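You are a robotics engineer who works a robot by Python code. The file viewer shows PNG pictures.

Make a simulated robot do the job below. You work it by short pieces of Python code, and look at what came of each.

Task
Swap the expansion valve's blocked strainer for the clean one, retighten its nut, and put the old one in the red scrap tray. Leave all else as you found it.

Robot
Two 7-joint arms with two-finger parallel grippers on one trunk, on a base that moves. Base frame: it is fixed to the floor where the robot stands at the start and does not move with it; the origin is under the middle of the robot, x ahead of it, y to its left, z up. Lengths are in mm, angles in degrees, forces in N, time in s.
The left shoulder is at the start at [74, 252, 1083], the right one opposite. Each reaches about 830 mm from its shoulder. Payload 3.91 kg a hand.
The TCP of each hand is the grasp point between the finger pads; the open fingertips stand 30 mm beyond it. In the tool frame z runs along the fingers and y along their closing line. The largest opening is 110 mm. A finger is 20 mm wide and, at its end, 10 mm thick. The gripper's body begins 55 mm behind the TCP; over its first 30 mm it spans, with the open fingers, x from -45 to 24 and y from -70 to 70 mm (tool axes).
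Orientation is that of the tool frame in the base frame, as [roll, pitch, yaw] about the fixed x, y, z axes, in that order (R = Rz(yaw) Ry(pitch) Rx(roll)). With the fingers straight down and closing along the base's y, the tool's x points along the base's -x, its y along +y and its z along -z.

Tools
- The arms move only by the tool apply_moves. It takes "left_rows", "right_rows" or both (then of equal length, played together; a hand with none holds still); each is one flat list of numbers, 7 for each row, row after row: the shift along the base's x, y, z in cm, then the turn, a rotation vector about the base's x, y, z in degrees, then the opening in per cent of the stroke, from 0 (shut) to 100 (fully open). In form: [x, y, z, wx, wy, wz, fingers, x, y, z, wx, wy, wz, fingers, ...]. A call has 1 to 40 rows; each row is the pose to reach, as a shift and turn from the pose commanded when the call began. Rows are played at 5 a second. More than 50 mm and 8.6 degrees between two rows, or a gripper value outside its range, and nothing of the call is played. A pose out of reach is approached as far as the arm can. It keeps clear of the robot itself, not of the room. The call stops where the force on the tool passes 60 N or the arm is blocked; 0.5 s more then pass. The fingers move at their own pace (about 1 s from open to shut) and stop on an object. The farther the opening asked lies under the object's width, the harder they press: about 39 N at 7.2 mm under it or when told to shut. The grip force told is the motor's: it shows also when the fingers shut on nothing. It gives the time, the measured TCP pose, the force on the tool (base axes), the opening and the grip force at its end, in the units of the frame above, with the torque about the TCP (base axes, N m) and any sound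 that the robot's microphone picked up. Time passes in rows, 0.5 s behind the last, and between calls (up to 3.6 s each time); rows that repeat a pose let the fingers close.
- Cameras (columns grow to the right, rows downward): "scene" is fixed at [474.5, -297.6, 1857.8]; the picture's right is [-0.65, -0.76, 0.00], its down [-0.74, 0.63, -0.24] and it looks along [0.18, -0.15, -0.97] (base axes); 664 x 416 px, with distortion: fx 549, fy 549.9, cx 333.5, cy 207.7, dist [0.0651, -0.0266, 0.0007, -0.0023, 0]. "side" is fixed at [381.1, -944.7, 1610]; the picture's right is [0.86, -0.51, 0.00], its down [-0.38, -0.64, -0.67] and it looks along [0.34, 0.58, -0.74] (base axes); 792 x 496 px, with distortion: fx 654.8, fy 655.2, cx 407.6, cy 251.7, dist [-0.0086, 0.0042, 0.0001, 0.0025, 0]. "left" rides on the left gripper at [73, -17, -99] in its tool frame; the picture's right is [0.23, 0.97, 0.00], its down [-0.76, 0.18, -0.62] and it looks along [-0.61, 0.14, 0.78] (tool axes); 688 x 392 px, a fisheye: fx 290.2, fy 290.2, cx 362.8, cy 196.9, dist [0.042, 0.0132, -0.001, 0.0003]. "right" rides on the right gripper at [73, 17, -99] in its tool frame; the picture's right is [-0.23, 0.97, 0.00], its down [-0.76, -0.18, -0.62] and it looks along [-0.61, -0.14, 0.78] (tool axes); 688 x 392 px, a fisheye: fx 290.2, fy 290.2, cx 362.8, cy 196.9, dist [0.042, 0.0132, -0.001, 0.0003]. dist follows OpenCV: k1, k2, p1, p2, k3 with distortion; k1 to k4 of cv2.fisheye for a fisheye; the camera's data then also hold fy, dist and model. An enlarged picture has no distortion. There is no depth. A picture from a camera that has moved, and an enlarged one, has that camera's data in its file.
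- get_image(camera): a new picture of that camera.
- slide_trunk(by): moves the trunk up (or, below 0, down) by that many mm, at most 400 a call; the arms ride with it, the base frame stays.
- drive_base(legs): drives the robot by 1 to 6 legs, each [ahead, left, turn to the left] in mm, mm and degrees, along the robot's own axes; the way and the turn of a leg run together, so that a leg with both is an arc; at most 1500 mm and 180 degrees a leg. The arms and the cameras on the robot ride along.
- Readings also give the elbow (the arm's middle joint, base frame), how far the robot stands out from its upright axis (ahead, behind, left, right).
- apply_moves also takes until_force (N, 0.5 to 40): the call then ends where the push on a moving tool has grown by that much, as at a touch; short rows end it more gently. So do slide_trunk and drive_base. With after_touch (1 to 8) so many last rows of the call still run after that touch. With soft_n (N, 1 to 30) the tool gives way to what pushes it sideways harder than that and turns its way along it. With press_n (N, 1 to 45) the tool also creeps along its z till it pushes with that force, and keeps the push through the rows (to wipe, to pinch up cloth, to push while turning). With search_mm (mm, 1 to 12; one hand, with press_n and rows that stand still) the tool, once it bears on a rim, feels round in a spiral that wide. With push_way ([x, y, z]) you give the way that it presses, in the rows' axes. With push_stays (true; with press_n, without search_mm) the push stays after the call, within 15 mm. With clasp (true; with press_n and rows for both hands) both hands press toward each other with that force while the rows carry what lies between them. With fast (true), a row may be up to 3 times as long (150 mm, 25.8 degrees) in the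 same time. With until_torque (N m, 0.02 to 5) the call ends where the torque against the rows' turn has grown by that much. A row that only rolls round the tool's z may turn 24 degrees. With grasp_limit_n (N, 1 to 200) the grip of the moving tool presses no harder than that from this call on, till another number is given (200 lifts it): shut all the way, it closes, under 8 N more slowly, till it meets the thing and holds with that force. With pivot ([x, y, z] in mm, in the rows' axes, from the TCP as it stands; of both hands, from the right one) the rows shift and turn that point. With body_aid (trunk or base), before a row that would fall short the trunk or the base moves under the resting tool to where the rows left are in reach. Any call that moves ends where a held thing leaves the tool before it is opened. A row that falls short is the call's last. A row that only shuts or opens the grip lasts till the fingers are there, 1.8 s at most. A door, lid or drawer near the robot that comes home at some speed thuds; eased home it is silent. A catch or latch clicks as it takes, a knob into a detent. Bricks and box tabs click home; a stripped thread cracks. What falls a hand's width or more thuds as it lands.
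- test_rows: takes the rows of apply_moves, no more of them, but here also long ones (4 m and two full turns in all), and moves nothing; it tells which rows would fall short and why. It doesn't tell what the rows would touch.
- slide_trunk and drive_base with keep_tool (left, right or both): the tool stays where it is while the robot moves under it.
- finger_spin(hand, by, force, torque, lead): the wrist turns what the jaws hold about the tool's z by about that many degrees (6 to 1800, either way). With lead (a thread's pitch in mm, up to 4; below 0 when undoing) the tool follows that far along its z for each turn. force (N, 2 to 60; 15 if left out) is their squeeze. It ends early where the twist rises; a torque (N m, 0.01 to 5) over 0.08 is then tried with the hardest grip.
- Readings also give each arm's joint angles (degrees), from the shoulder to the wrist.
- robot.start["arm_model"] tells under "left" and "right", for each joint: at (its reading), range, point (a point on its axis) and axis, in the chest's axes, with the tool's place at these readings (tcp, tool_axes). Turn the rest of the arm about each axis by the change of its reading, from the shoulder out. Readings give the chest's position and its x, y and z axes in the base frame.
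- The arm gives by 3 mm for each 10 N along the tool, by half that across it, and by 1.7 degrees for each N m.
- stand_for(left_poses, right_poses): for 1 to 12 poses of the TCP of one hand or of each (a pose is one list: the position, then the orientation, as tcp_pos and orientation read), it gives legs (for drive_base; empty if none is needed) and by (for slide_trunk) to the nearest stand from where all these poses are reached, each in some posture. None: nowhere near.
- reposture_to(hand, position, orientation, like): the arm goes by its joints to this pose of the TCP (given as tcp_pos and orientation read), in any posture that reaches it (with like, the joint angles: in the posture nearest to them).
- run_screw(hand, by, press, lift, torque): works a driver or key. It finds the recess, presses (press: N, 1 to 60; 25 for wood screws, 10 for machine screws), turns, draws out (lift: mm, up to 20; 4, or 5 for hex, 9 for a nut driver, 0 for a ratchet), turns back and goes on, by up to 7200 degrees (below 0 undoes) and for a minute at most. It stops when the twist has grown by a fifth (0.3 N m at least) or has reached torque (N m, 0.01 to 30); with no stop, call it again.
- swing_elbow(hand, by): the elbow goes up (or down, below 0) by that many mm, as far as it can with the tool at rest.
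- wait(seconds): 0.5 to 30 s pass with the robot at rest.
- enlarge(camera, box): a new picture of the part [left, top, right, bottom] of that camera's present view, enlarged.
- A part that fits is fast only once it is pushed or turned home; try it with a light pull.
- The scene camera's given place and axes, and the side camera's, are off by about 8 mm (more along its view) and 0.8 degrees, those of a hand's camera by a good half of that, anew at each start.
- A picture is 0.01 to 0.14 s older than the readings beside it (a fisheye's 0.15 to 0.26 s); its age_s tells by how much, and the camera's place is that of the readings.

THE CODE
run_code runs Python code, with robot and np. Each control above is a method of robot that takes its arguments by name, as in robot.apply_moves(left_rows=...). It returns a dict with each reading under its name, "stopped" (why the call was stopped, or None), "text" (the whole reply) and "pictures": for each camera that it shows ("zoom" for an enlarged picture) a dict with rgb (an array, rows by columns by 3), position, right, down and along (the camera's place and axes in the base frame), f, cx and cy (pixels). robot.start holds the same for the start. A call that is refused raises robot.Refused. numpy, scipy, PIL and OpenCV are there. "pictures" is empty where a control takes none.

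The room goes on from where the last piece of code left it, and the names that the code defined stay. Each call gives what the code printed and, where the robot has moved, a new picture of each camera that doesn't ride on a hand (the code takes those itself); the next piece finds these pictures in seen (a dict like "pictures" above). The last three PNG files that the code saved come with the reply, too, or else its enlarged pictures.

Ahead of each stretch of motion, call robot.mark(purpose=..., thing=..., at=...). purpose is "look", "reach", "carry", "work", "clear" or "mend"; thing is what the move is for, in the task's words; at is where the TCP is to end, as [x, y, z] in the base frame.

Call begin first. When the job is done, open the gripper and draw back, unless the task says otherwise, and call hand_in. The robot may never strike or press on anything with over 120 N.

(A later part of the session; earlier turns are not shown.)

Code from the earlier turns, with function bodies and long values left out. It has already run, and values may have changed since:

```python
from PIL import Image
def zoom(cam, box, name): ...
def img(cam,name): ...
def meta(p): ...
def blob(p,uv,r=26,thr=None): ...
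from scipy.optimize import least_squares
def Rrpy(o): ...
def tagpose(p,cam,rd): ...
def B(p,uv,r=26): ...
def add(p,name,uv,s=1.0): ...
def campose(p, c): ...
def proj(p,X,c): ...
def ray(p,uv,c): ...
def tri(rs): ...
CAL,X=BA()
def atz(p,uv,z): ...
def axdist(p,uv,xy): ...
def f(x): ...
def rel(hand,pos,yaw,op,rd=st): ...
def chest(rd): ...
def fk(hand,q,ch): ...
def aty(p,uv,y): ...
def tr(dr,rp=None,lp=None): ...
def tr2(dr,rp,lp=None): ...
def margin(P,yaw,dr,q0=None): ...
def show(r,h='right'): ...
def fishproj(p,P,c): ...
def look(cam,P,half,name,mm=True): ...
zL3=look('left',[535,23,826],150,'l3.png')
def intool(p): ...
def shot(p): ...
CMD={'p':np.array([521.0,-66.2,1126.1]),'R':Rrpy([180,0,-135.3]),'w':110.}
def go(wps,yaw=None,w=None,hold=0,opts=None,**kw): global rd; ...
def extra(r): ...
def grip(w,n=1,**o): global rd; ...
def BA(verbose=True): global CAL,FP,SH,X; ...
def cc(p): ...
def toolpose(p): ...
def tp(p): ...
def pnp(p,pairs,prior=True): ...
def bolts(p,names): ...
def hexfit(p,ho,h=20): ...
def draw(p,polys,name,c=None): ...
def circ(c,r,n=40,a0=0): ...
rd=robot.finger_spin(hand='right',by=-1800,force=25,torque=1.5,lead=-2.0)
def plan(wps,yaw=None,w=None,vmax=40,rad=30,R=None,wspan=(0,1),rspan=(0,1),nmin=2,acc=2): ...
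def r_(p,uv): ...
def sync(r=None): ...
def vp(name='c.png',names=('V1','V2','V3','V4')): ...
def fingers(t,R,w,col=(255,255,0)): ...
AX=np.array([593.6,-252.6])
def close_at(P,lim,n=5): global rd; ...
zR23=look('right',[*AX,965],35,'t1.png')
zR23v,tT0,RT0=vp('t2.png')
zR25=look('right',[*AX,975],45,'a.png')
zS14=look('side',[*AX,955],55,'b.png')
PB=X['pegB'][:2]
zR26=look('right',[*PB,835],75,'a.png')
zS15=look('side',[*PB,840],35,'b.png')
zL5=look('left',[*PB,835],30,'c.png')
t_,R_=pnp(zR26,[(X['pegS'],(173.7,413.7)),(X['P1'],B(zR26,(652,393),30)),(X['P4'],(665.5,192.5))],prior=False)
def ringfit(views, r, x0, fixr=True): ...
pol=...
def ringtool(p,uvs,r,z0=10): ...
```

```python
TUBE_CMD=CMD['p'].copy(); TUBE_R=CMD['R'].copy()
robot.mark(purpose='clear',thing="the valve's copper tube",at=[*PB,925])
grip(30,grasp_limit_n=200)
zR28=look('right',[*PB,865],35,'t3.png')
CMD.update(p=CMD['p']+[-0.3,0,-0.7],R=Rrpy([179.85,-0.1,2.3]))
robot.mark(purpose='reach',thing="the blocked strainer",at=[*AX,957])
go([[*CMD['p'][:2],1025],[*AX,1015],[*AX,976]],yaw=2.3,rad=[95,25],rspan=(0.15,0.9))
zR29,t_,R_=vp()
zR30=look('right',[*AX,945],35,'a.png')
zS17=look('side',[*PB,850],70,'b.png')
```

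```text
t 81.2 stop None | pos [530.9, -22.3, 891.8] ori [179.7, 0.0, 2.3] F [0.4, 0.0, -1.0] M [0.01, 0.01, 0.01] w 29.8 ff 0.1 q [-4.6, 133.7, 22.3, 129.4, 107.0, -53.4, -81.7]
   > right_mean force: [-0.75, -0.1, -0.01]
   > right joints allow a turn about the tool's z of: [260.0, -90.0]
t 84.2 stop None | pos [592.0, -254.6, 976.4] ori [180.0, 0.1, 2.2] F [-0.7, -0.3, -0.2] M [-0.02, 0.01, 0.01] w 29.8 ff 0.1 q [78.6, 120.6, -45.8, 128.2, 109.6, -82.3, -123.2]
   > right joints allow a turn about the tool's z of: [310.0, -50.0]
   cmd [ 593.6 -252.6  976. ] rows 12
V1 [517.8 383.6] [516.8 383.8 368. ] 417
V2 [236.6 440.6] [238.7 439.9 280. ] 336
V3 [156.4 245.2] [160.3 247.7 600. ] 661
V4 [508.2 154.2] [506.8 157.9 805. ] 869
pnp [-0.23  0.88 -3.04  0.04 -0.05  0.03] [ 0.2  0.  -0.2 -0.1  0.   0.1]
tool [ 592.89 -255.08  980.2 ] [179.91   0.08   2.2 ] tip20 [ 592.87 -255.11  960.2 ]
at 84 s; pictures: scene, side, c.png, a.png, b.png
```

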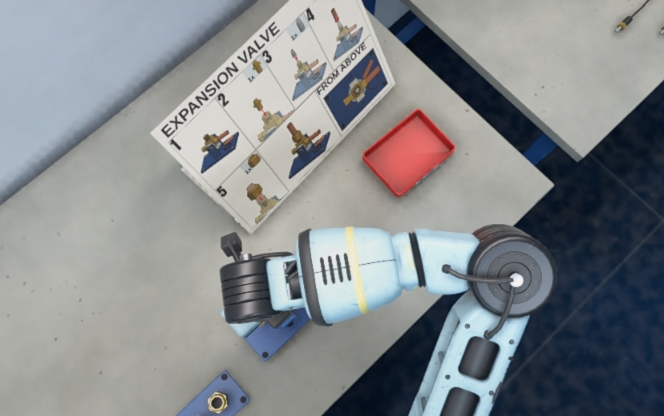

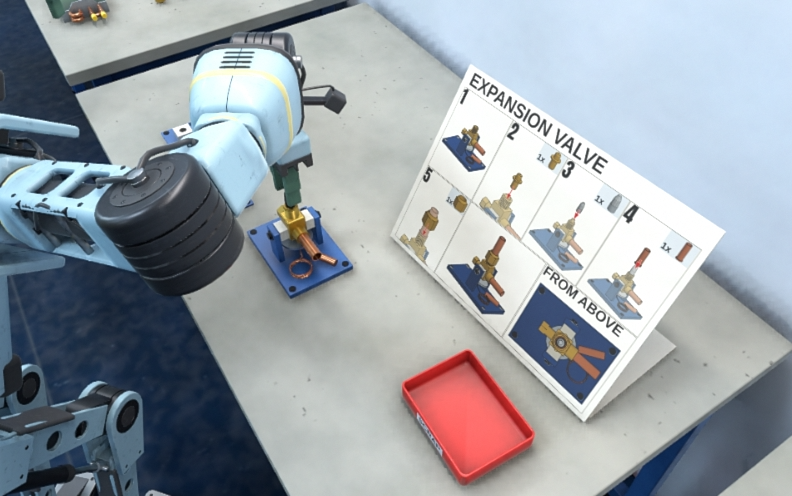

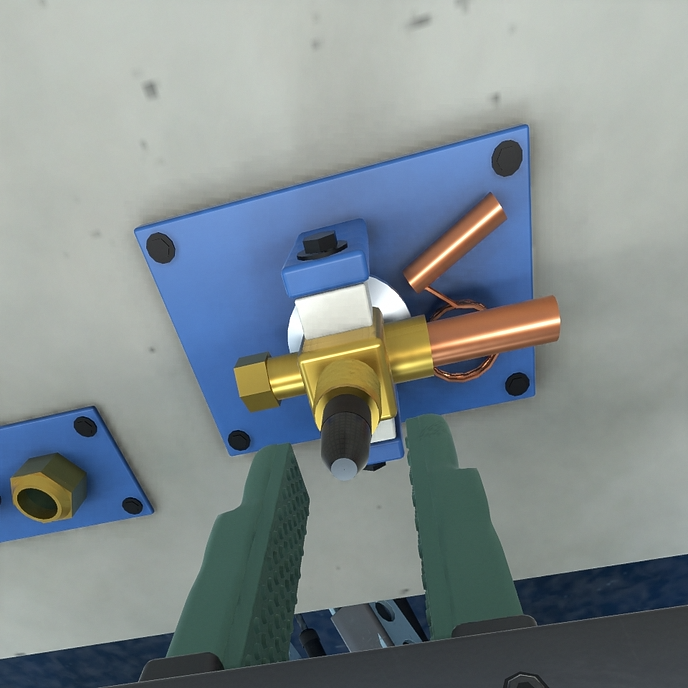

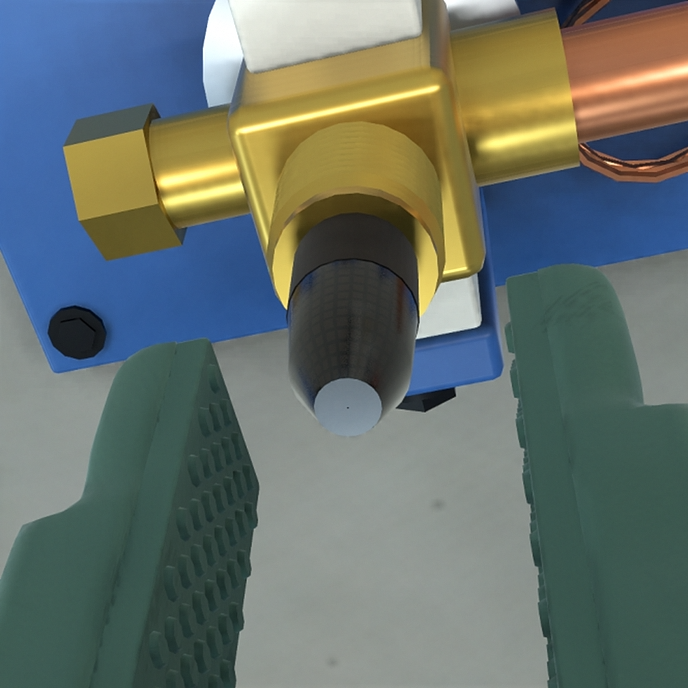

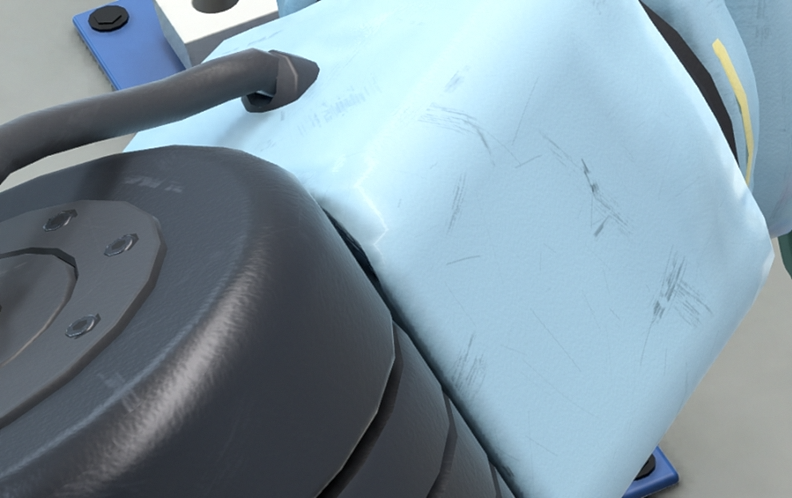

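```python
CMD.update(p=np.array([592.9,-254.2,976.3]))
go([[*AX,957]],vmax=8,w=23)
zR29,t_,R_=vp()
zR30=look('right',[*AX,940],35,'a.png')
zL6=look('left',[*PB,850],90,'b.png')
```

```text
t 85.4 stop None | pos [592.0, -251.5, 958.3] ori [179.9, 0.1, 2.2] F [-0.4, 0.6, -1.3] M [0.0, -0.01, 0.03] w 24.1 ff 0.2 q [77.6, 119.6, -48.4, 129.2, 107.0, -79.4, -122.0]
   > right joints allow a turn about the tool's z of: [310.0, -50.0]
   cmd [ 593.6 -252.6  957. ] rows 5
V1 [506.2 377.3] [504.9 376.  337. ] 379
V2 [235.1 430.6] [236.2 429.2 251. ] 300
V3 [157.  245.6] [159.4 246.3 564. ] 620
V4 [501.9 157.2] [500.  158.6 785. ] 835
pnp [-0.15  0.95 -2.4  -0.02 -0.02  0.08] [-0.   0.2 -0.1  0.   0.1 -0.1]
tool [ 593.18 -251.37  958.91] [179.93   0.12   2.16] tip20 [ 593.13 -251.4   938.91]
at 85 s; pictures: scene, side, c.png, a.png, b.png
```

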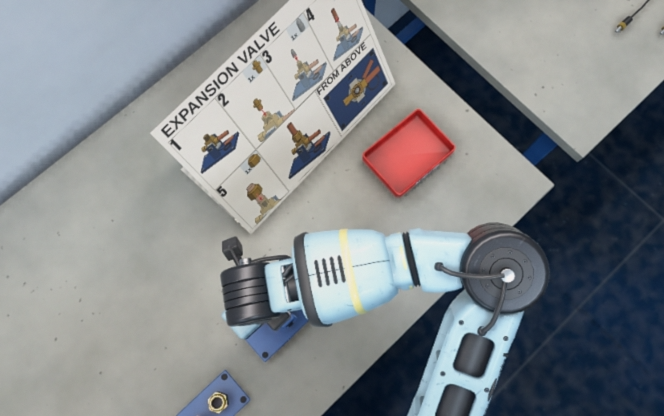

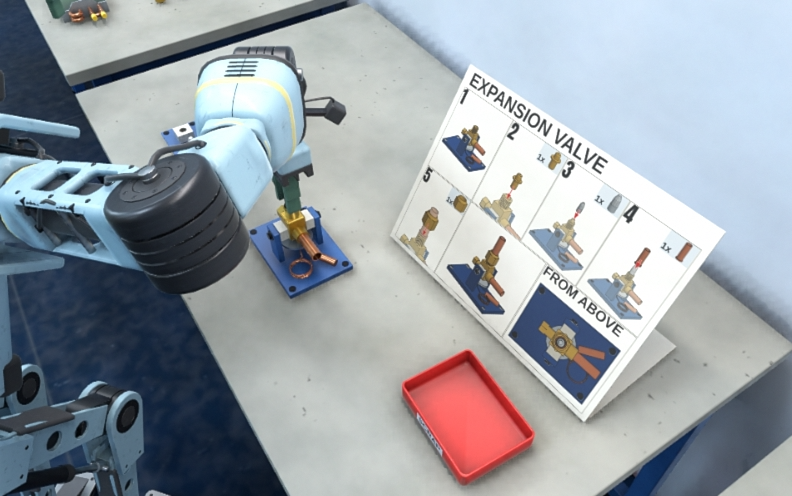

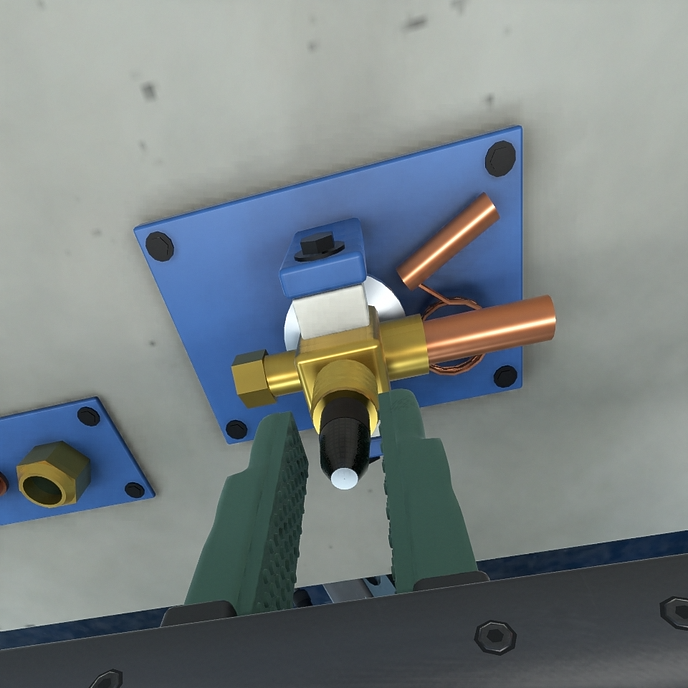

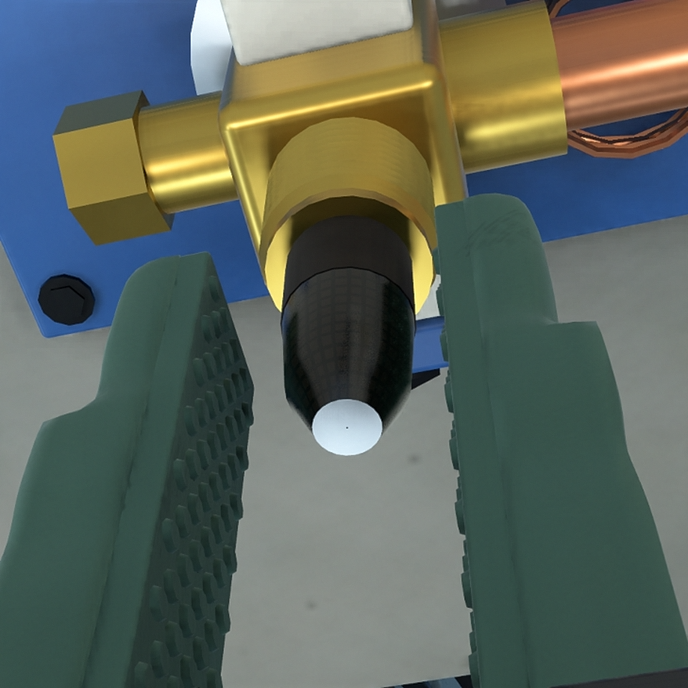

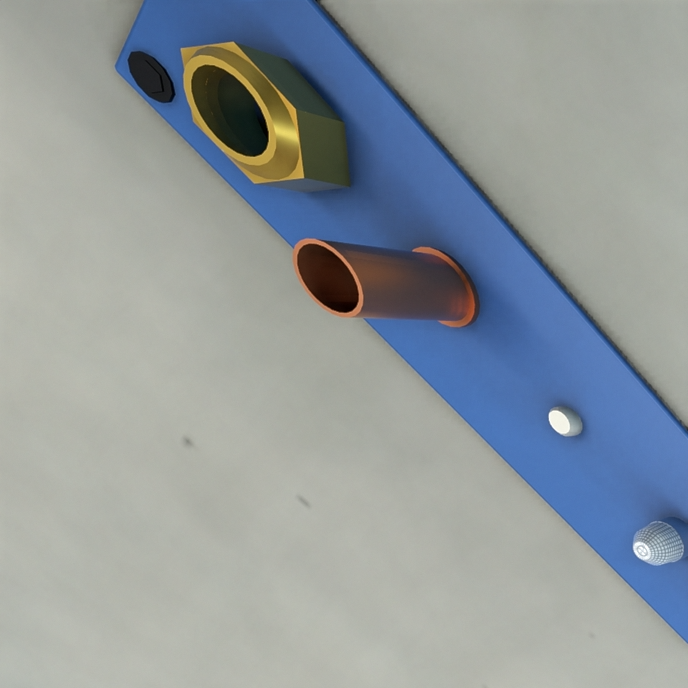

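```python
def close_to(P,w,n=2):
    global rd
    d=(np.array(P)-CMD['p'])/10
    rows=[*map(float,d),0,0,0,CMD['w']/1.1-3]+[*map(float,d),0,0,0,w/1.1]*n
    rd=robot.apply_moves(right_rows=rows); CMD.update(p=np.array(P,float),w=w); show(rd); extra(rd)
CMD.update(p=np.array([593.2,-251.5,957.5]))
close_to([*AX,956.8],12.1)
zR31=look('right',[*AX,940],35,'t1.png'); zR31v,tO0,RO0=vp('t2.png')
TP=np.array([650.,-625.])
if 12.5<rd['right_grip_width']<17 and rd['right_finger_force']>7:
    robot.mark(purpose='carry',thing="the blocked strainer",at=[*TP,857])
    go([[*AX,985]],vmax=8)
zR32,t_,R_=vp('c.png')
zR33=look('right',[*AX,945],40,'a.png')
zS18=look('side',[*AX,940],40,'b.png')
```

```text
t 86.3 stop None | pos [593.9, -251.2, 957.2] ori [180.0, 0.1, 2.2] F [-0.3, -0.1, 3.1] M [0.0, 0.02, 0.02] w 14.4 ff 11.1 q [77.6, 119.7, -48.6, 129.0, 107.0, -79.3, -122.3]
   > right_mean force: [-0.31, 0.7, 1.94]
   > right joints allow a turn about the tool's z of: [310.0, -50.0]
V1 [507.5 379.5] [508.1 377.7 336. ] 374
V2 [237.7 432.4] [239.4 430.4 251. ] 297
V3 [159.6 249. ] [162.4 248.1 566. ] 611
V4 [502.7 161.5] [503.1 160.6 772. ] 822
pnp [-0.26  1.08 -1.34 -0.02 -0.1   0.02] [ 0.  -0.1 -0.1 -0.   0.1  0.1]
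tool [ 593.69 -251.94  957.16] [179.98   0.04   2.16] tip20 [ 593.68 -251.95  937.16]
t 87.5 stop None | pos [592.6, -252.0, 985.3] ori [180.0, 0.0, 2.2] F [0.6, 0.0, -0.1] M [0.0, 0.01, -0.01] w 14.3 ff 10.9 q [78.1, 120.2, -43.9, 127.8, 110.3, -83.5, -122.7]
   > right joints allow a turn about the tool's z of: [310.0, -50.0]
   cmd [ 593.6 -252.6  985. ] rows 6
V1 [514.4 384.5] [514.  390.1 386. ] 431
V2 [228.7 442.5] [225.9 448.3 305. ] 348
V3 [150.9 244. ] [146.4 249.8 639. ] 673
V4 [506.3 152.5] [505.2 157.  858. ] 878
pnp [ 0.92 -3.    2.3   0.07 -0.02  0.07] [-0.3 -0.1  0.3  0.5  0.2 -0.5 -0.1  0. ]
tool [ 593.98 -251.94  980.96] [179.91  -0.03   2.19] tip20 [ 593.99 -251.98  960.96]
at 88 s; pictures: scene, side, c.png, a.png, b.png
```

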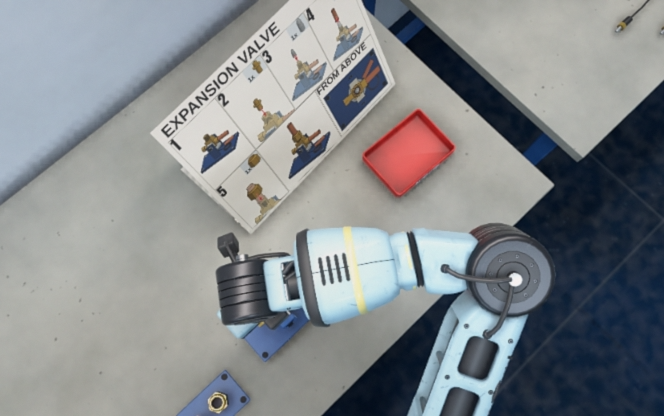

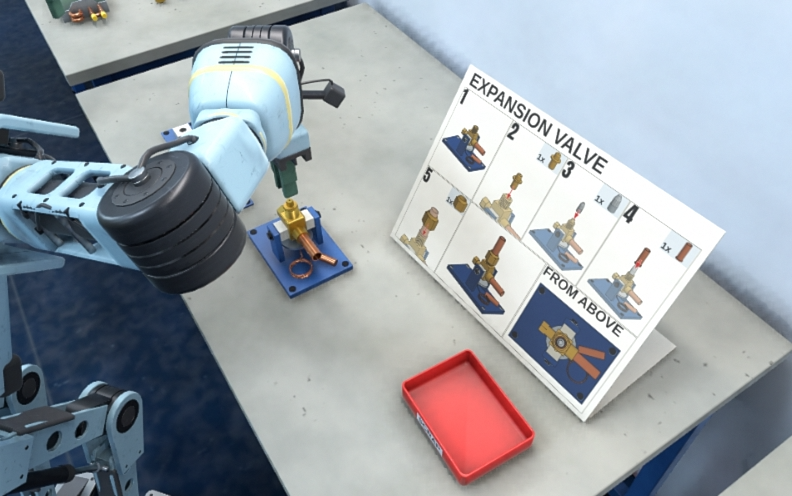

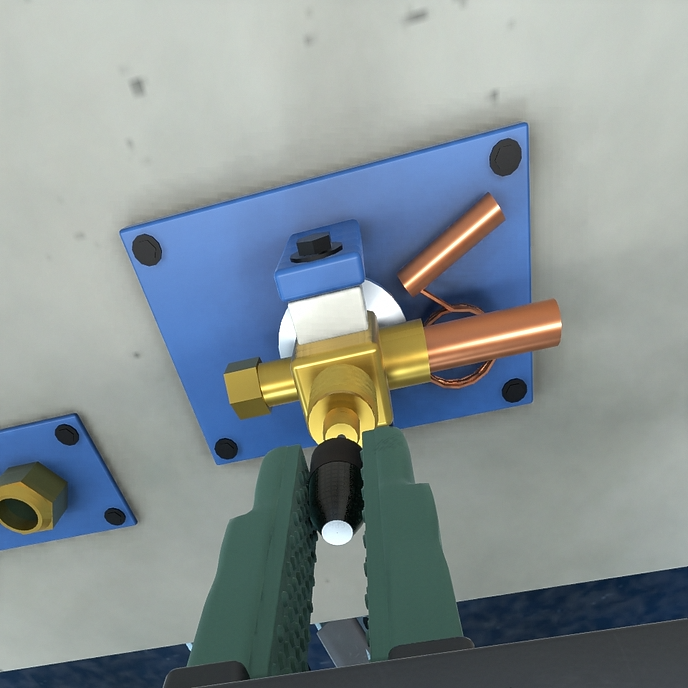

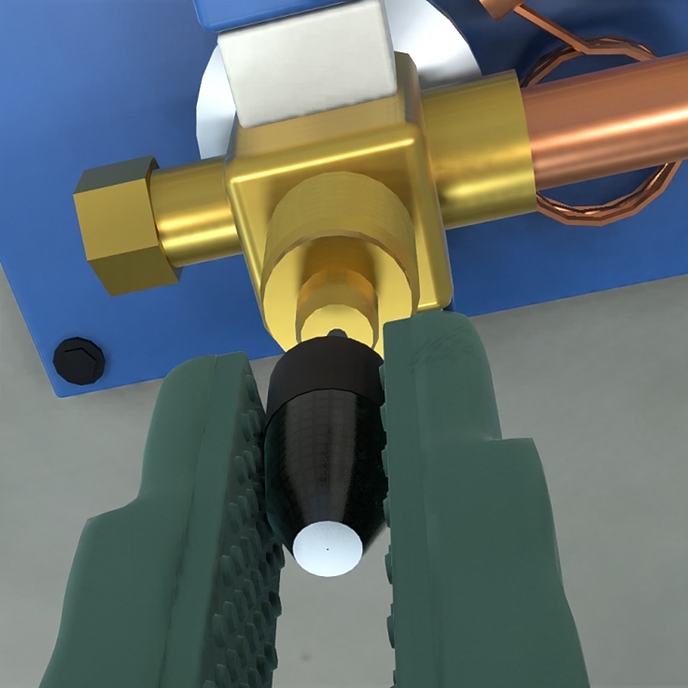

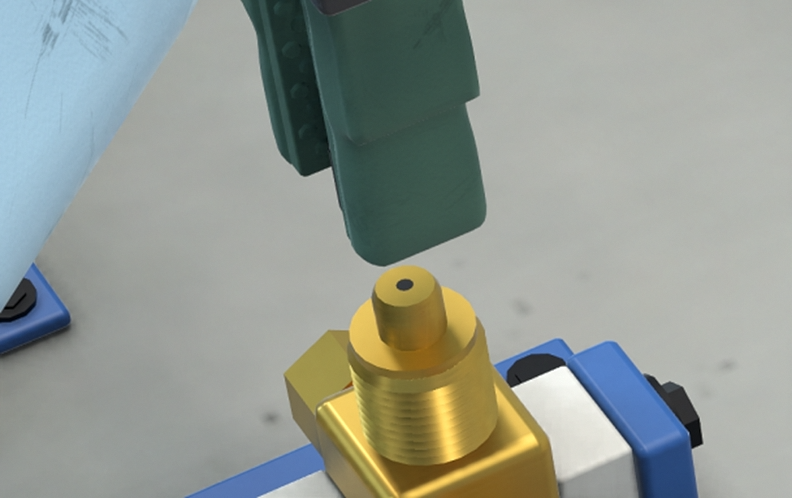

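```python
print('spigot top',axdist(zS18,(404.5,284.5),AX),axdist(zS18,(372,299),AX),axdist(zS18,(443,292),AX),'flange',axdist(zS18,(349,328),AX),axdist(zS18,(476,318),AX))
print(tri([r_(zS18,(404.5,284.5)),r_(zR33,(337.5,337))]))
for n,uv in zR31v['bl']: add(zR31v,n,uv)
TP=np.array([652.,-628.])
go([[*TP,985],[*TP,862]],yaw=-50,rad=85,rspan=(0,0.85))
go([[*TP,848]],vmax=2.0,acc=1,opts=dict(until_force=3))
zS19=look('side',[*TP,840],70,'a.png')
zR34=look('right',[*TP,835],45,'b.png')
zC3=look('scene',[*AX,925],40,'c.png')
```

```text
spigot top (0.22, 933.1) (5.62, 931.2) (-5.49, 930.2) flange (10.0, 925.9) (-9.9, 923.6)
[ 593.60971001 -252.25230165  932.66041377]
t 91.0 stop None | pos [651.0, -628.2, 861.0] ori [179.9, 0.0, -50.1] F [1.1, -0.5, -0.5] M [0.01, 0.01, -0.02] w 14.3 ff 10.8 q [96.4, 123.6, -96.4, 70.4, 112.9, -70.1, -143.2]
   > right joints allow a turn about the tool's z of: [340.0, -30.0]
   cmd [ 652. -628.  862.] rows 15
t 92.6 stop stopped in row 5 (right hand): the force on the tool changed by as much as was asked; the commanded pose now lies on the row's line, as far along as the tool got | pos [652.6, -625.9, 856.6] ori [-180.0, 0.0, -50.1] F [0.1, -0.2, 0.2] M [-0.01, -0.01, -0.02] w 14.3 ff 11.5 q [96.7, 123.4, -97.1, 70.6, 112.8, -69.4, -142.9]
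   > right joints allow a turn about the tool's z of: [340.0, -30.0]
   > stopped in row 5 (right hand): the force on the tool changed by as much as was asked; the commanded pose now lies on the row's line, as far along as the tool got
   cmd [ 652.  -628.   856.2] rows 9
at 93 s; pictures: scene, side, a.png, b.png, c.png
```

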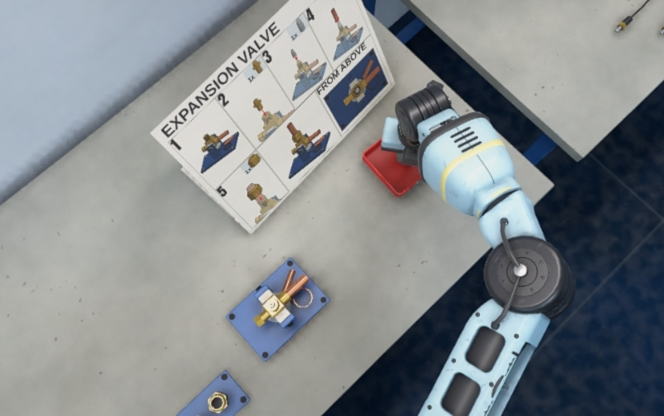

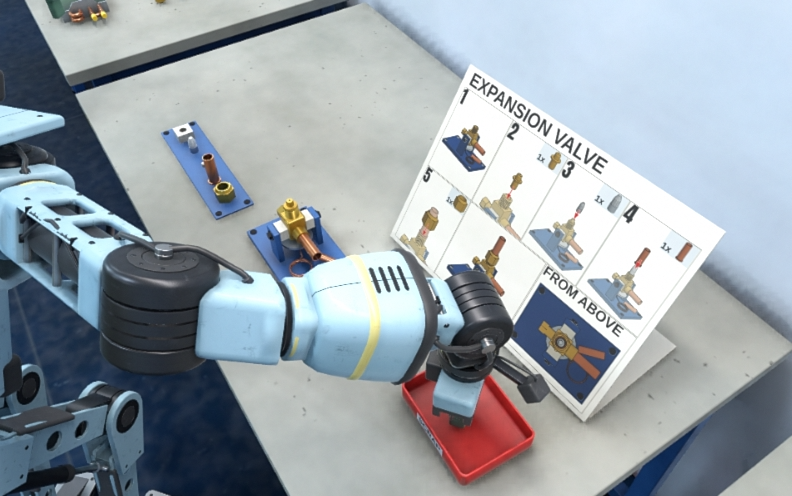

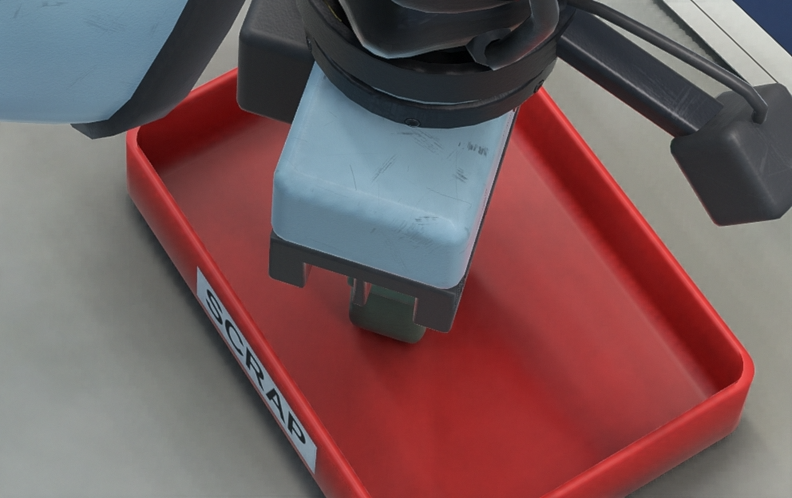

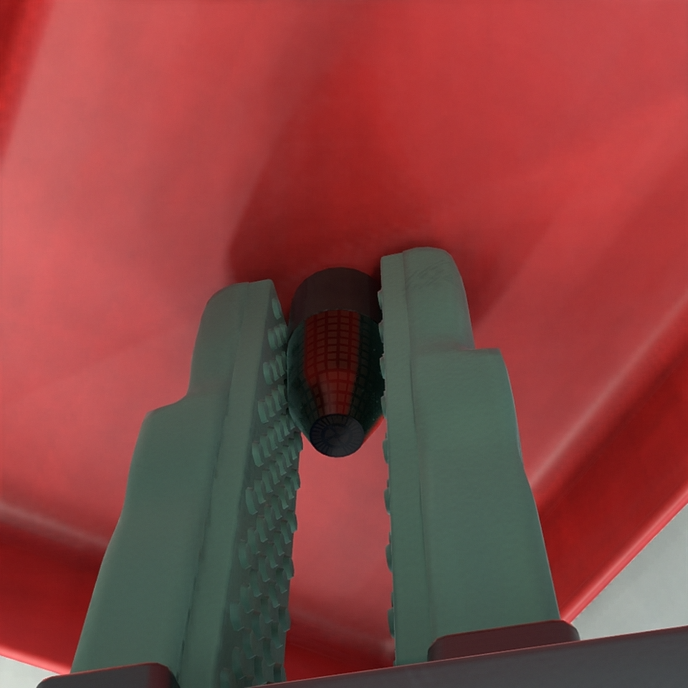

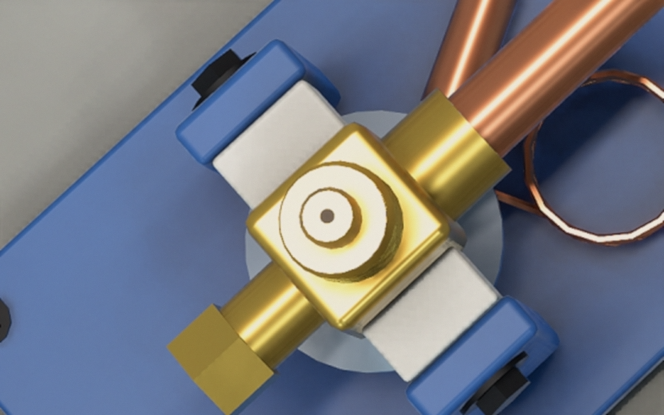

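```python
add(zS18,'spig',(404.5,284.5),1.5); add(zC3,'spig',(326.5,216),1.5)
zL7=look('left',[*AX,925],40,'t4.png')
robot.mark(purpose='clear',thing="the blocked strainer",at=[*TP,900])
grip(28)
SP=X['str'][:2].copy()
robot.mark(purpose='reach',thing="the clean strainer",at=[*SP,856])
go([[*TP,1005],[*SP,1000],[*SP,878]],yaw=2.3,rad=[100,85],rspan=(0.08,0.8),vmax=45)
zR35=look('right',[*SP,835],75,'a.png')
for n in ['pegB','pegS','str','P2','P3','hole']: print(n,proj(zR35,X[n],CAL['right']).round(1))
zS20=look('side',[*TP,835],70,'b.png')
Image.fromarray(zL7['rgb']).save('c.png')
```

```text
Traceback (most recent call last):
  File "code40", line 3, in <module>
    zL7=look('left',[*AX,925],40,'t4.png')
  File "code16", line 13, in look
    z=zoom(cam,box,name); return tagpose(z,cam,rd)
  File "code1", line 5, in zoom
    r = robot.enlarge(camera=cam, box=box)
Refused: -43 is not a number from 0 to 392
at 93 s; pictures: none, as the robot has not moved
```

```python
robot.mark(purpose='clear',thing="the blocked strainer",at=[*TP,900])
grip(28)
SP=X['str'][:2].copy()
robot.mark(purpose='reach',thing="the clean strainer",at=[*SP,856])
go([[*TP,1005],[*SP,1000],[*SP,878]],yaw=2.3,rad=[100,85],rspan=(0.08,0.8),vmax=45)
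zR35=look('right',[*SP,835],75,'a.png')
for n in ['pegB','pegS','str','P2','P3','hole']: print(n,proj(zR35,X[n],CAL['right']).round(1))
zS20=look('side',[*TP,835],70,'b.png')
zL8=look('left',[*SP,845],45,'c.png')
```

```text
t 93.1 stop None | pos [652.7, -625.9, 856.6] ori [-180.0, 0.0, -50.1] F [-0.8, 0.1, -0.5] M [0.02, 0.02, -0.01] w 28.5 ff 0.0 q [96.7, 123.4, -97.1, 70.6, 112.8, -69.4, -142.9]
   > right_mean force: [0.05, 0.12, 0.04]
   > right joints allow a turn about the tool's z of: [340.0, -30.0]
t 98.4 stop None | pos [529.3, 77.2, 876.1] ori [-179.9, 0.1, 2.1] F [0.1, -0.8, -0.5] M [-0.02, -0.01, -0.01] w 28.5 ff 0.1 q [-29.7, 138.4, 50.0, 114.8, 103.0, -64.1, -74.7]
   > right joints allow a turn about the tool's z of: [250.0, -100.0]
   cmd [530.2  76.2 878. ] rows 23
pegB [740.5 287.6]
pegS [534.8 329.4]
str [345.9 416.8]
P2 [122.4 481.1]
P3 [ 34.4 333.8]
hole [165.5 424. ]
at 98 s; pictures: scene, side, a.png, b.png, c.png
```

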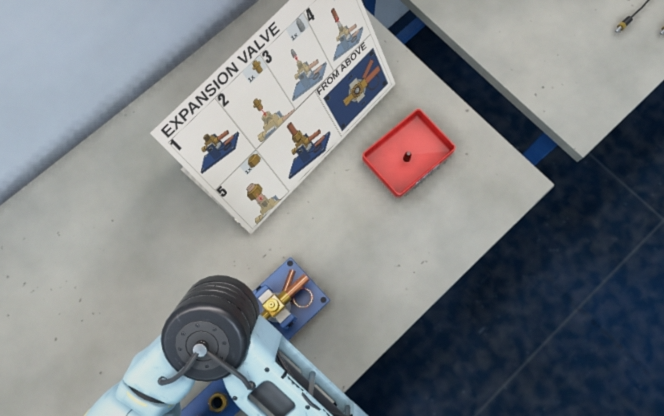

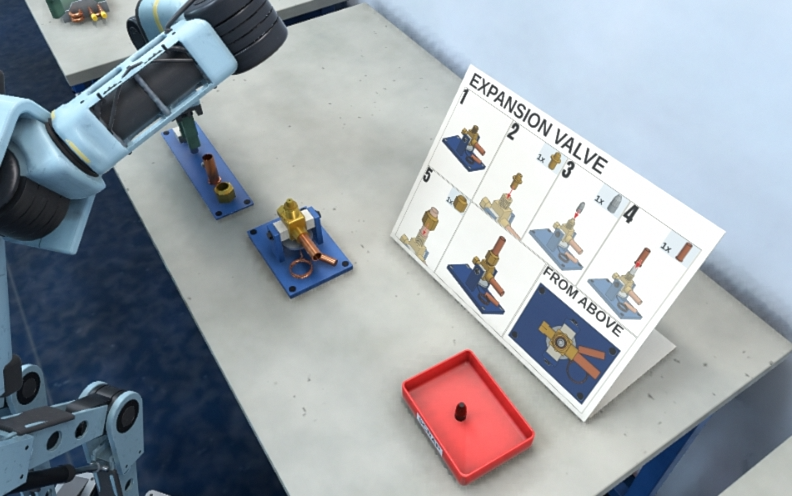

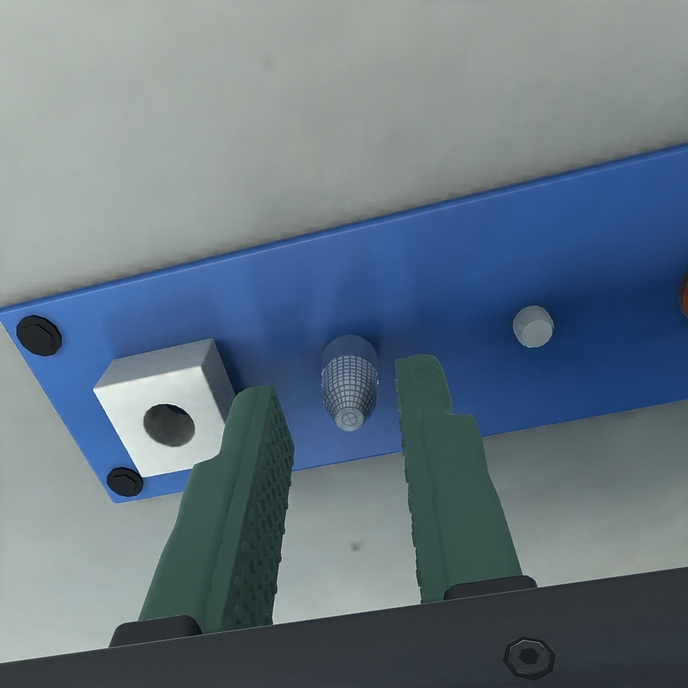

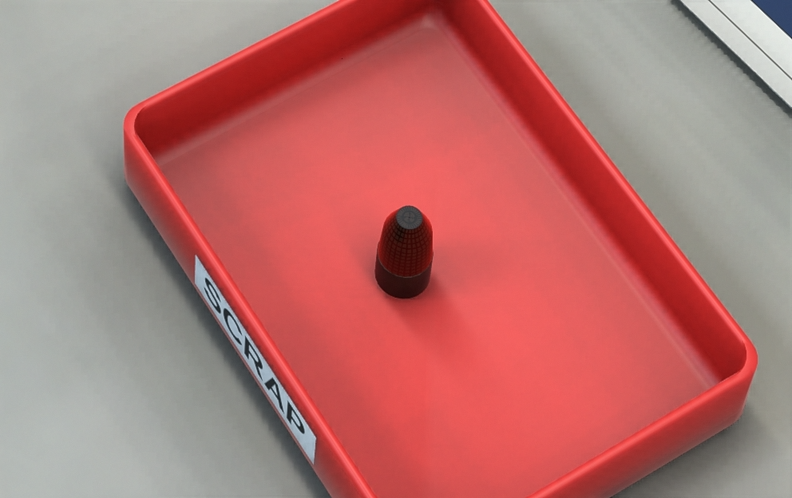

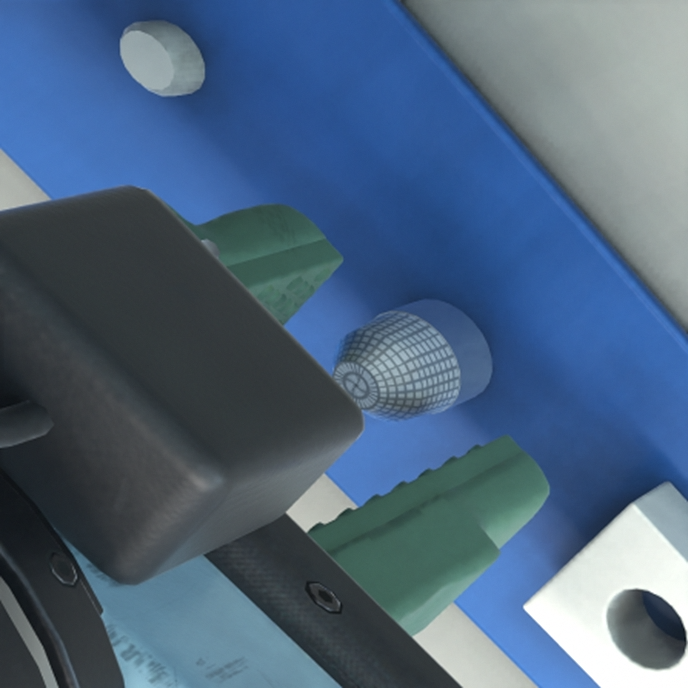

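```python
prs=[('pegS',(537,331.5)),('str',(349,419)),('P2',B(zR35,(124,481),30)),('P3',B(zR35,(39,336),32)),('hole',(169,425))]
t_,R_=pnp(zR35,[(X[n],uv) for n,uv in prs],prior=False)
```

```text
pnp [-0.86 -0.59 -0.71 -0.09  0.05 -0.09] [-0.2  0.6  0.  -0.7  1.2  0.4 -0.7 -0.6 -0.2  0.5]
tool [530.08  78.05 876.73] [-179.99    0.18    2.04] tip20 [530.02  78.05 856.73]
at 98 s; pictures: none, as the robot has not moved
```

```python
CMD.update(p=np.array([530.1,76.7,875.5]))
go([[*SP,856]],vmax=8,w=23)
zR36=look('right',[*SP,835],75,'a.png')
for n in ['pegB','pegS','str','P2','P3','hole']: print(n,proj(zR36,X[n],CAL['right']).round(1))
zR37=look('right',[*SP,840],30,'b.png')
```

```text
t 99.8 stop None | pos [531.1, 76.5, 858.6] ori [180.0, 0.1, 2.0] F [0.6, 0.5, -0.2] M [-0.01, 0.03, -0.03] w 23.6 ff 0.0 q [-32.9, 138.0, 50.8, 114.5, 100.2, -63.7, -73.7]
   > right joints allow a turn about the tool's z of: [250.0, -100.0]
   cmd [530.2  76.2 856. ] rows 5
pegB [733.8 279.3]
pegS [530.9 318.4]
str [346.  408.3]
P2 [132.3 456.2]
P3 [ 42.6 321.2]
hole [170.3 409.3]
at 100 s; pictures: scene, side, a.png, b.png
```

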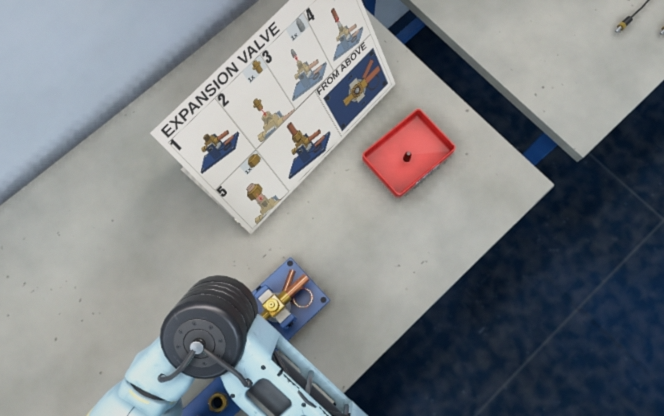

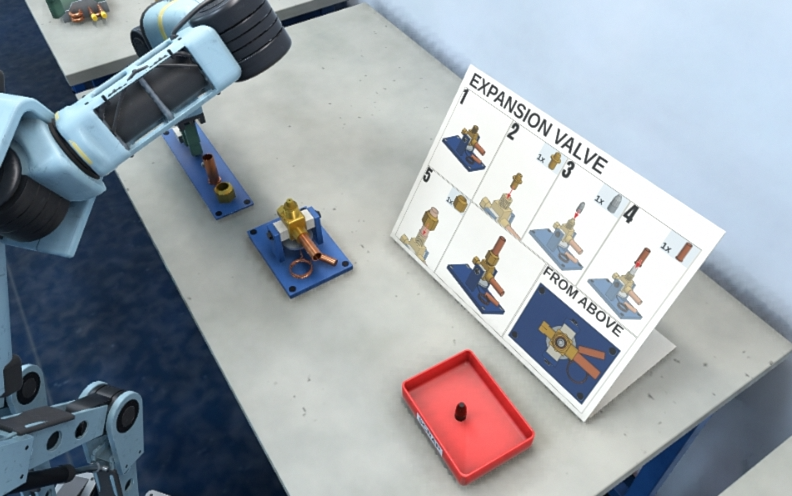

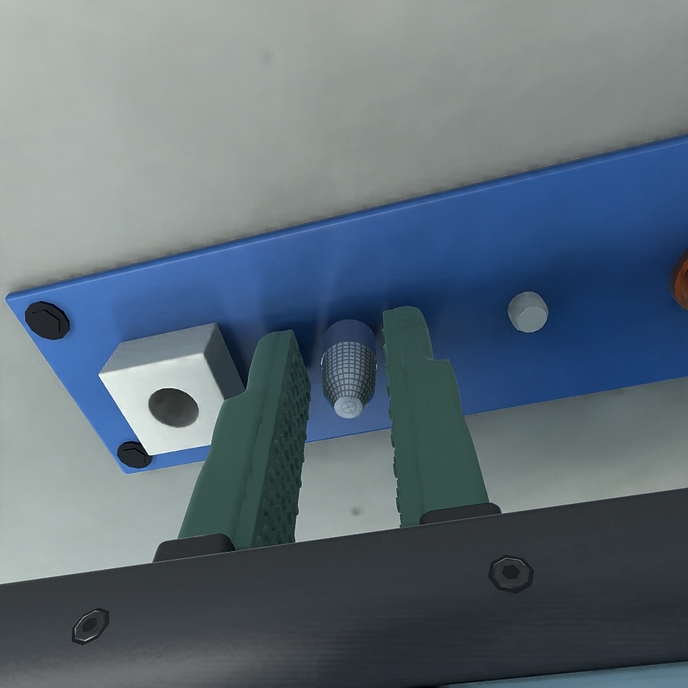

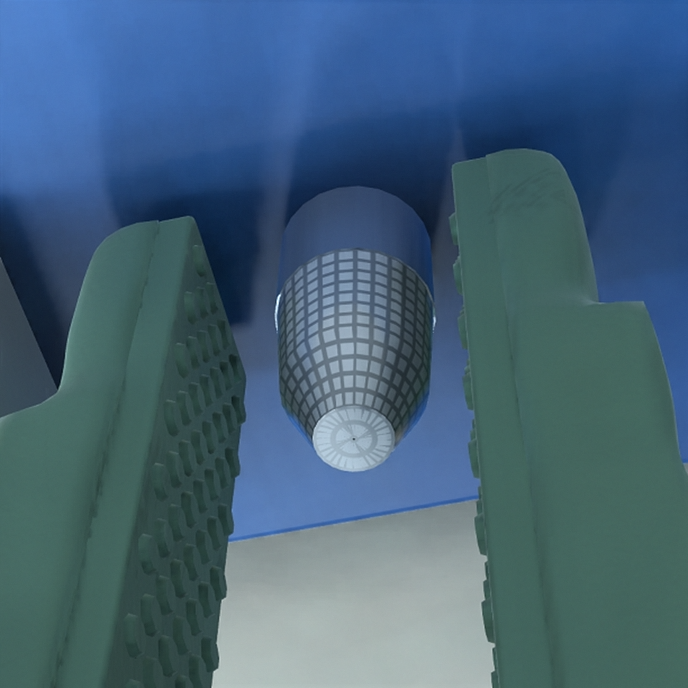

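```python
prs=[('pegS',(532.5,318)),('str',(348,407)),('P3',B(zR36,(47,320),32)),('hole',(174,407.5))]
t_,R_=pnp(zR36,[(X[n],uv) for n,uv in prs],prior=False)
assert np.linalg.norm(t_[:2]-SP)<2
CMD.update(p=np.array([t_[0],t_[1],857.5]))
close_to([*SP,855.3],12.1)
zR38=look('right',[*SP,835],75,'a.png')
for n in ['pegS','str','P3','hole']: print(n,proj(zR38,X[n],CAL['right']).round(1))
zR39=look('right',[*SP,840],30,'b.png')
if 12.5<rd['right_grip_width']<17 and rd['right_finger_force']>7:
    robot.mark(purpose='carry',thing="the clean strainer",at=[*AX,957])
    go([[*SP,1005],[*AX,1005],[*AX,980]],rad=[105,20],vmax=36,acc=3)
    zR40,t_,R_=vp('t5.png')
    zR41=look('right',[*AX,950],30,'c.png')
    Image.fromarray(zR38['rgb']).save('a.png');Image.fromarray(zR39['rgb']).save('b.png');Image.fromarray(zR41['rgb']).save('c.png')
```

```text
pnp [-0.17  0.   -0.83 -0.14 -0.17 -0.1 ] [-0.3 -0.2  0.6  0.   0.5 -0.4 -0.9  0.6]
tool [530.85  77.22 857.56] [-179.86    0.2     1.93] tip20 [530.78  77.26 837.56]
t 100.7 stop None | pos [530.6, 75.7, 856.3] ori [-179.9, 0.1, 2.0] F [-0.2, -0.5, 2.8] M [0.02, 0.02, 0.01] w 14.8 ff 11.1 q [-33.0, 137.9, 50.6, 114.7, 99.8, -63.4, -73.6]
   > right_mean force: [-0.42, 0.26, 2.06]
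   > right joints allow a turn about the tool's z of: [250.0, -100.0]
pegS [533.  319.3]
str [348.2 408.8]
P3 [ 47.3 322. ]
hole [174.2 409.7]
t 104.6 stop None | pos [592.4, -253.2, 981.6] ori [180.0, 0.1, 2.1] F [-0.3, -0.6, -0.7] M [0.05, 0.02, -0.03] w 14.8 ff 11.5 q [-34.8, 72.3, 90.0, 127.9, 98.7, -112.5, -115.3]
   > right joints allow a turn about the tool's z of: [290.0, -50.0]
   cmd [ 593.6 -252.6  980. ] rows 17
V1 [515.9 383.2] [511.2 379.1 374. ] 426
V2 [232.  441.8] [232.8 437.5 289. ] 342
V3 [152.4 245.3] [154.9 245.  601. ] 666
V4 [506.2 152.1] [499.8 152.7 810. ] 878
pnp [ 0.77  3.03 -5.16 -0.02 -0.06  0.18] [ 0.1  0.1 -0.4  0.   0.3  0. ]
tool [ 593.49 -253.56  986.75] [179.94   0.12   1.82] tip20 [ 593.45 -253.59  966.75]
at 105 s; pictures: scene, side, a.png, b.png, c.png
```

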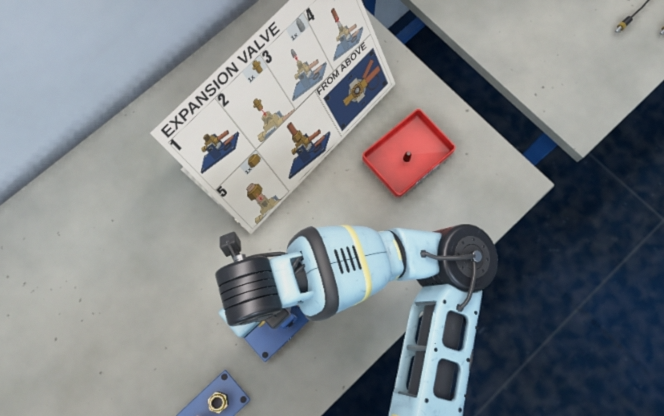

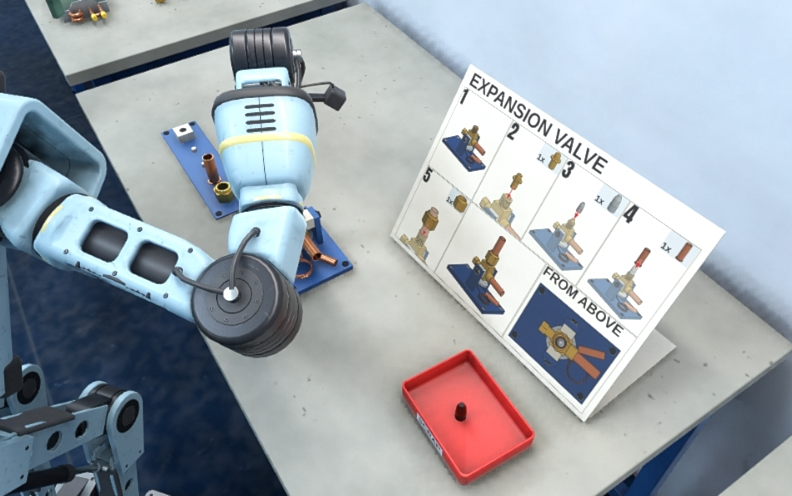

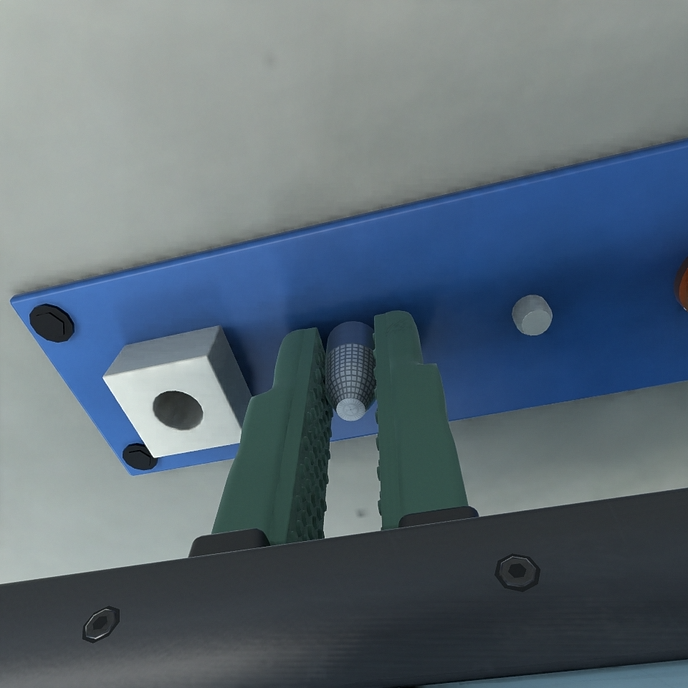

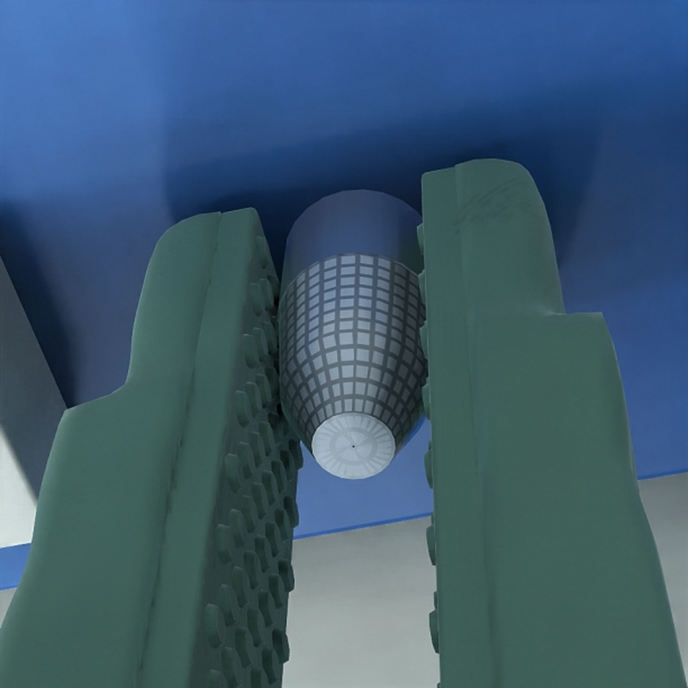

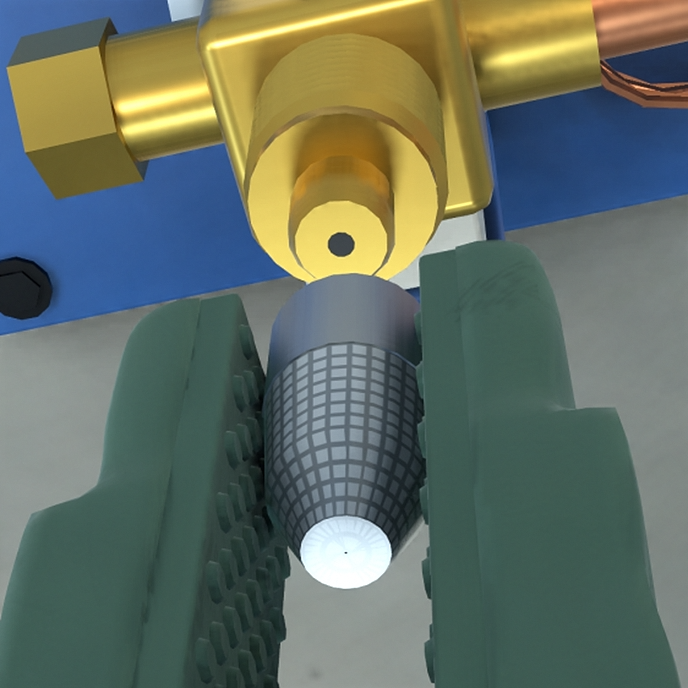

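```python
def tz(p,uv,z):
    o,d=ray(intool(p),uv,CAL['right']); return (o+d*(z-o[2])/d[2]).round(2)
prs=[('pegS',(536.5,321.5)),('str',(349.5,409.7)),('P3',B(zR38,(52,323),32)),('hole',(178,410))]
tg,Rg=pnp(zR38,[(X[n],uv) for n,uv in prs],prior=False)
print('in hand at grip',Rg.T@(X['str']-tg),Rg.T@(X['str']-[0,0,32]-tg))
print('top',tz(zR39,(353.5,446),2.5),tz(zR41,(346,552.5),2.5),'old',tz(zR33,(327.5,549),2.0))
print('bottom near edge',tz(zR39,(357,189.5),34.5),tz(zR41,(349,273.5),34.5),'old',tz(zR33,(329,336),34.0))
print('spigot',proj(zR41,[593.6,-252.3,932.7],cc(zR41)),(341,244))
o,d=r_(zR41,(341,244)); print(o+d*(933-o[2])/d[2])
add(zR41,'spig',(341,244),1.5)
print(tri([r_(zS18,(404.5,284.5)),r_(zC3,(326.5,216)),r_(zR41,(341,244))]))
print(rd['right_elbow'],rd['chest position'])
```

```text
pnp [ 0.73 -0.22 -0.05  0.05 -0.54 -0.26] [-1.  -0.9  1.7  1.1  1.  -0.7 -1.9  0.5]
tool [530.24  75.82 855.91] [-179.45   -0.06    1.79] tip20 [530.26  76.01 835.91]
in hand at grip [-0.06027408 -0.39349521  2.62655668] [-0.09518116 -0.08463185 34.62504704]
top [ 0.18 -0.22  2.5 ] [ 0.18 -0.16  2.5 ] old [ 0.55 -0.04  2.  ]
bottom near edge [ 7.09  1.17 34.5 ] [ 7.09  1.17 34.5 ] old [ 7.37  1.17 34.  ]
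spigot [343.0734531  246.30724699] (341, 244)
[ 594.03850637 -252.17785184  933.        ]
[ 593.68662651 -252.03853819  932.49282993]
[453.5, -501.0, 1050.5] [81.3, -55.4, 1089.3]
at 105 s; pictures: none, as the robot has not moved
```

```python
AS=np.array([593.8,-252.2])
CMD.update(p=np.array([593.4,-252.8,981.2]))
go([[*AS,970.5]],vmax=4)
zR42,t_,R_=vp('t5.png')
zR43=look('right',[*AX,940],30,'a.png')
```

```text
t 105.9 stop None | pos [593.4, -251.8, 970.4] ori [180.0, 0.0, 2.1] F [0.1, -0.3, 0.5] M [-0.01, -0.01, 0.02] w 14.8 ff 11.2 q [-35.3, 71.6, 88.1, 128.4, 97.2, -110.7, -115.8]
   > right joints allow a turn about the tool's z of: [290.0, -50.0]
   cmd [ 593.8 -252.2  970.5] rows 5
V1 [513.7 381.9] [513.4 381.  365. ] 401
V2 [236.7 438.7] [237.8 437.7 277. ] 320
V3 [157.1 249.1] [159.1 249.5 590. ] 636
V4 [505.  157.5] [504.1 158.1 802. ] 849
pnp [ 0.13  0.78 -1.61 -0.   -0.08  0.02] [-0.3  0.1  0.3  0.2 -0.2 -0.1  0.2 -0.1]
tool [ 594.15 -253.31  970.64] [179.97   0.     1.84] tip20 [ 594.15 -253.32  950.64]
at 106 s; pictures: scene, side, t5.png, a.png
```

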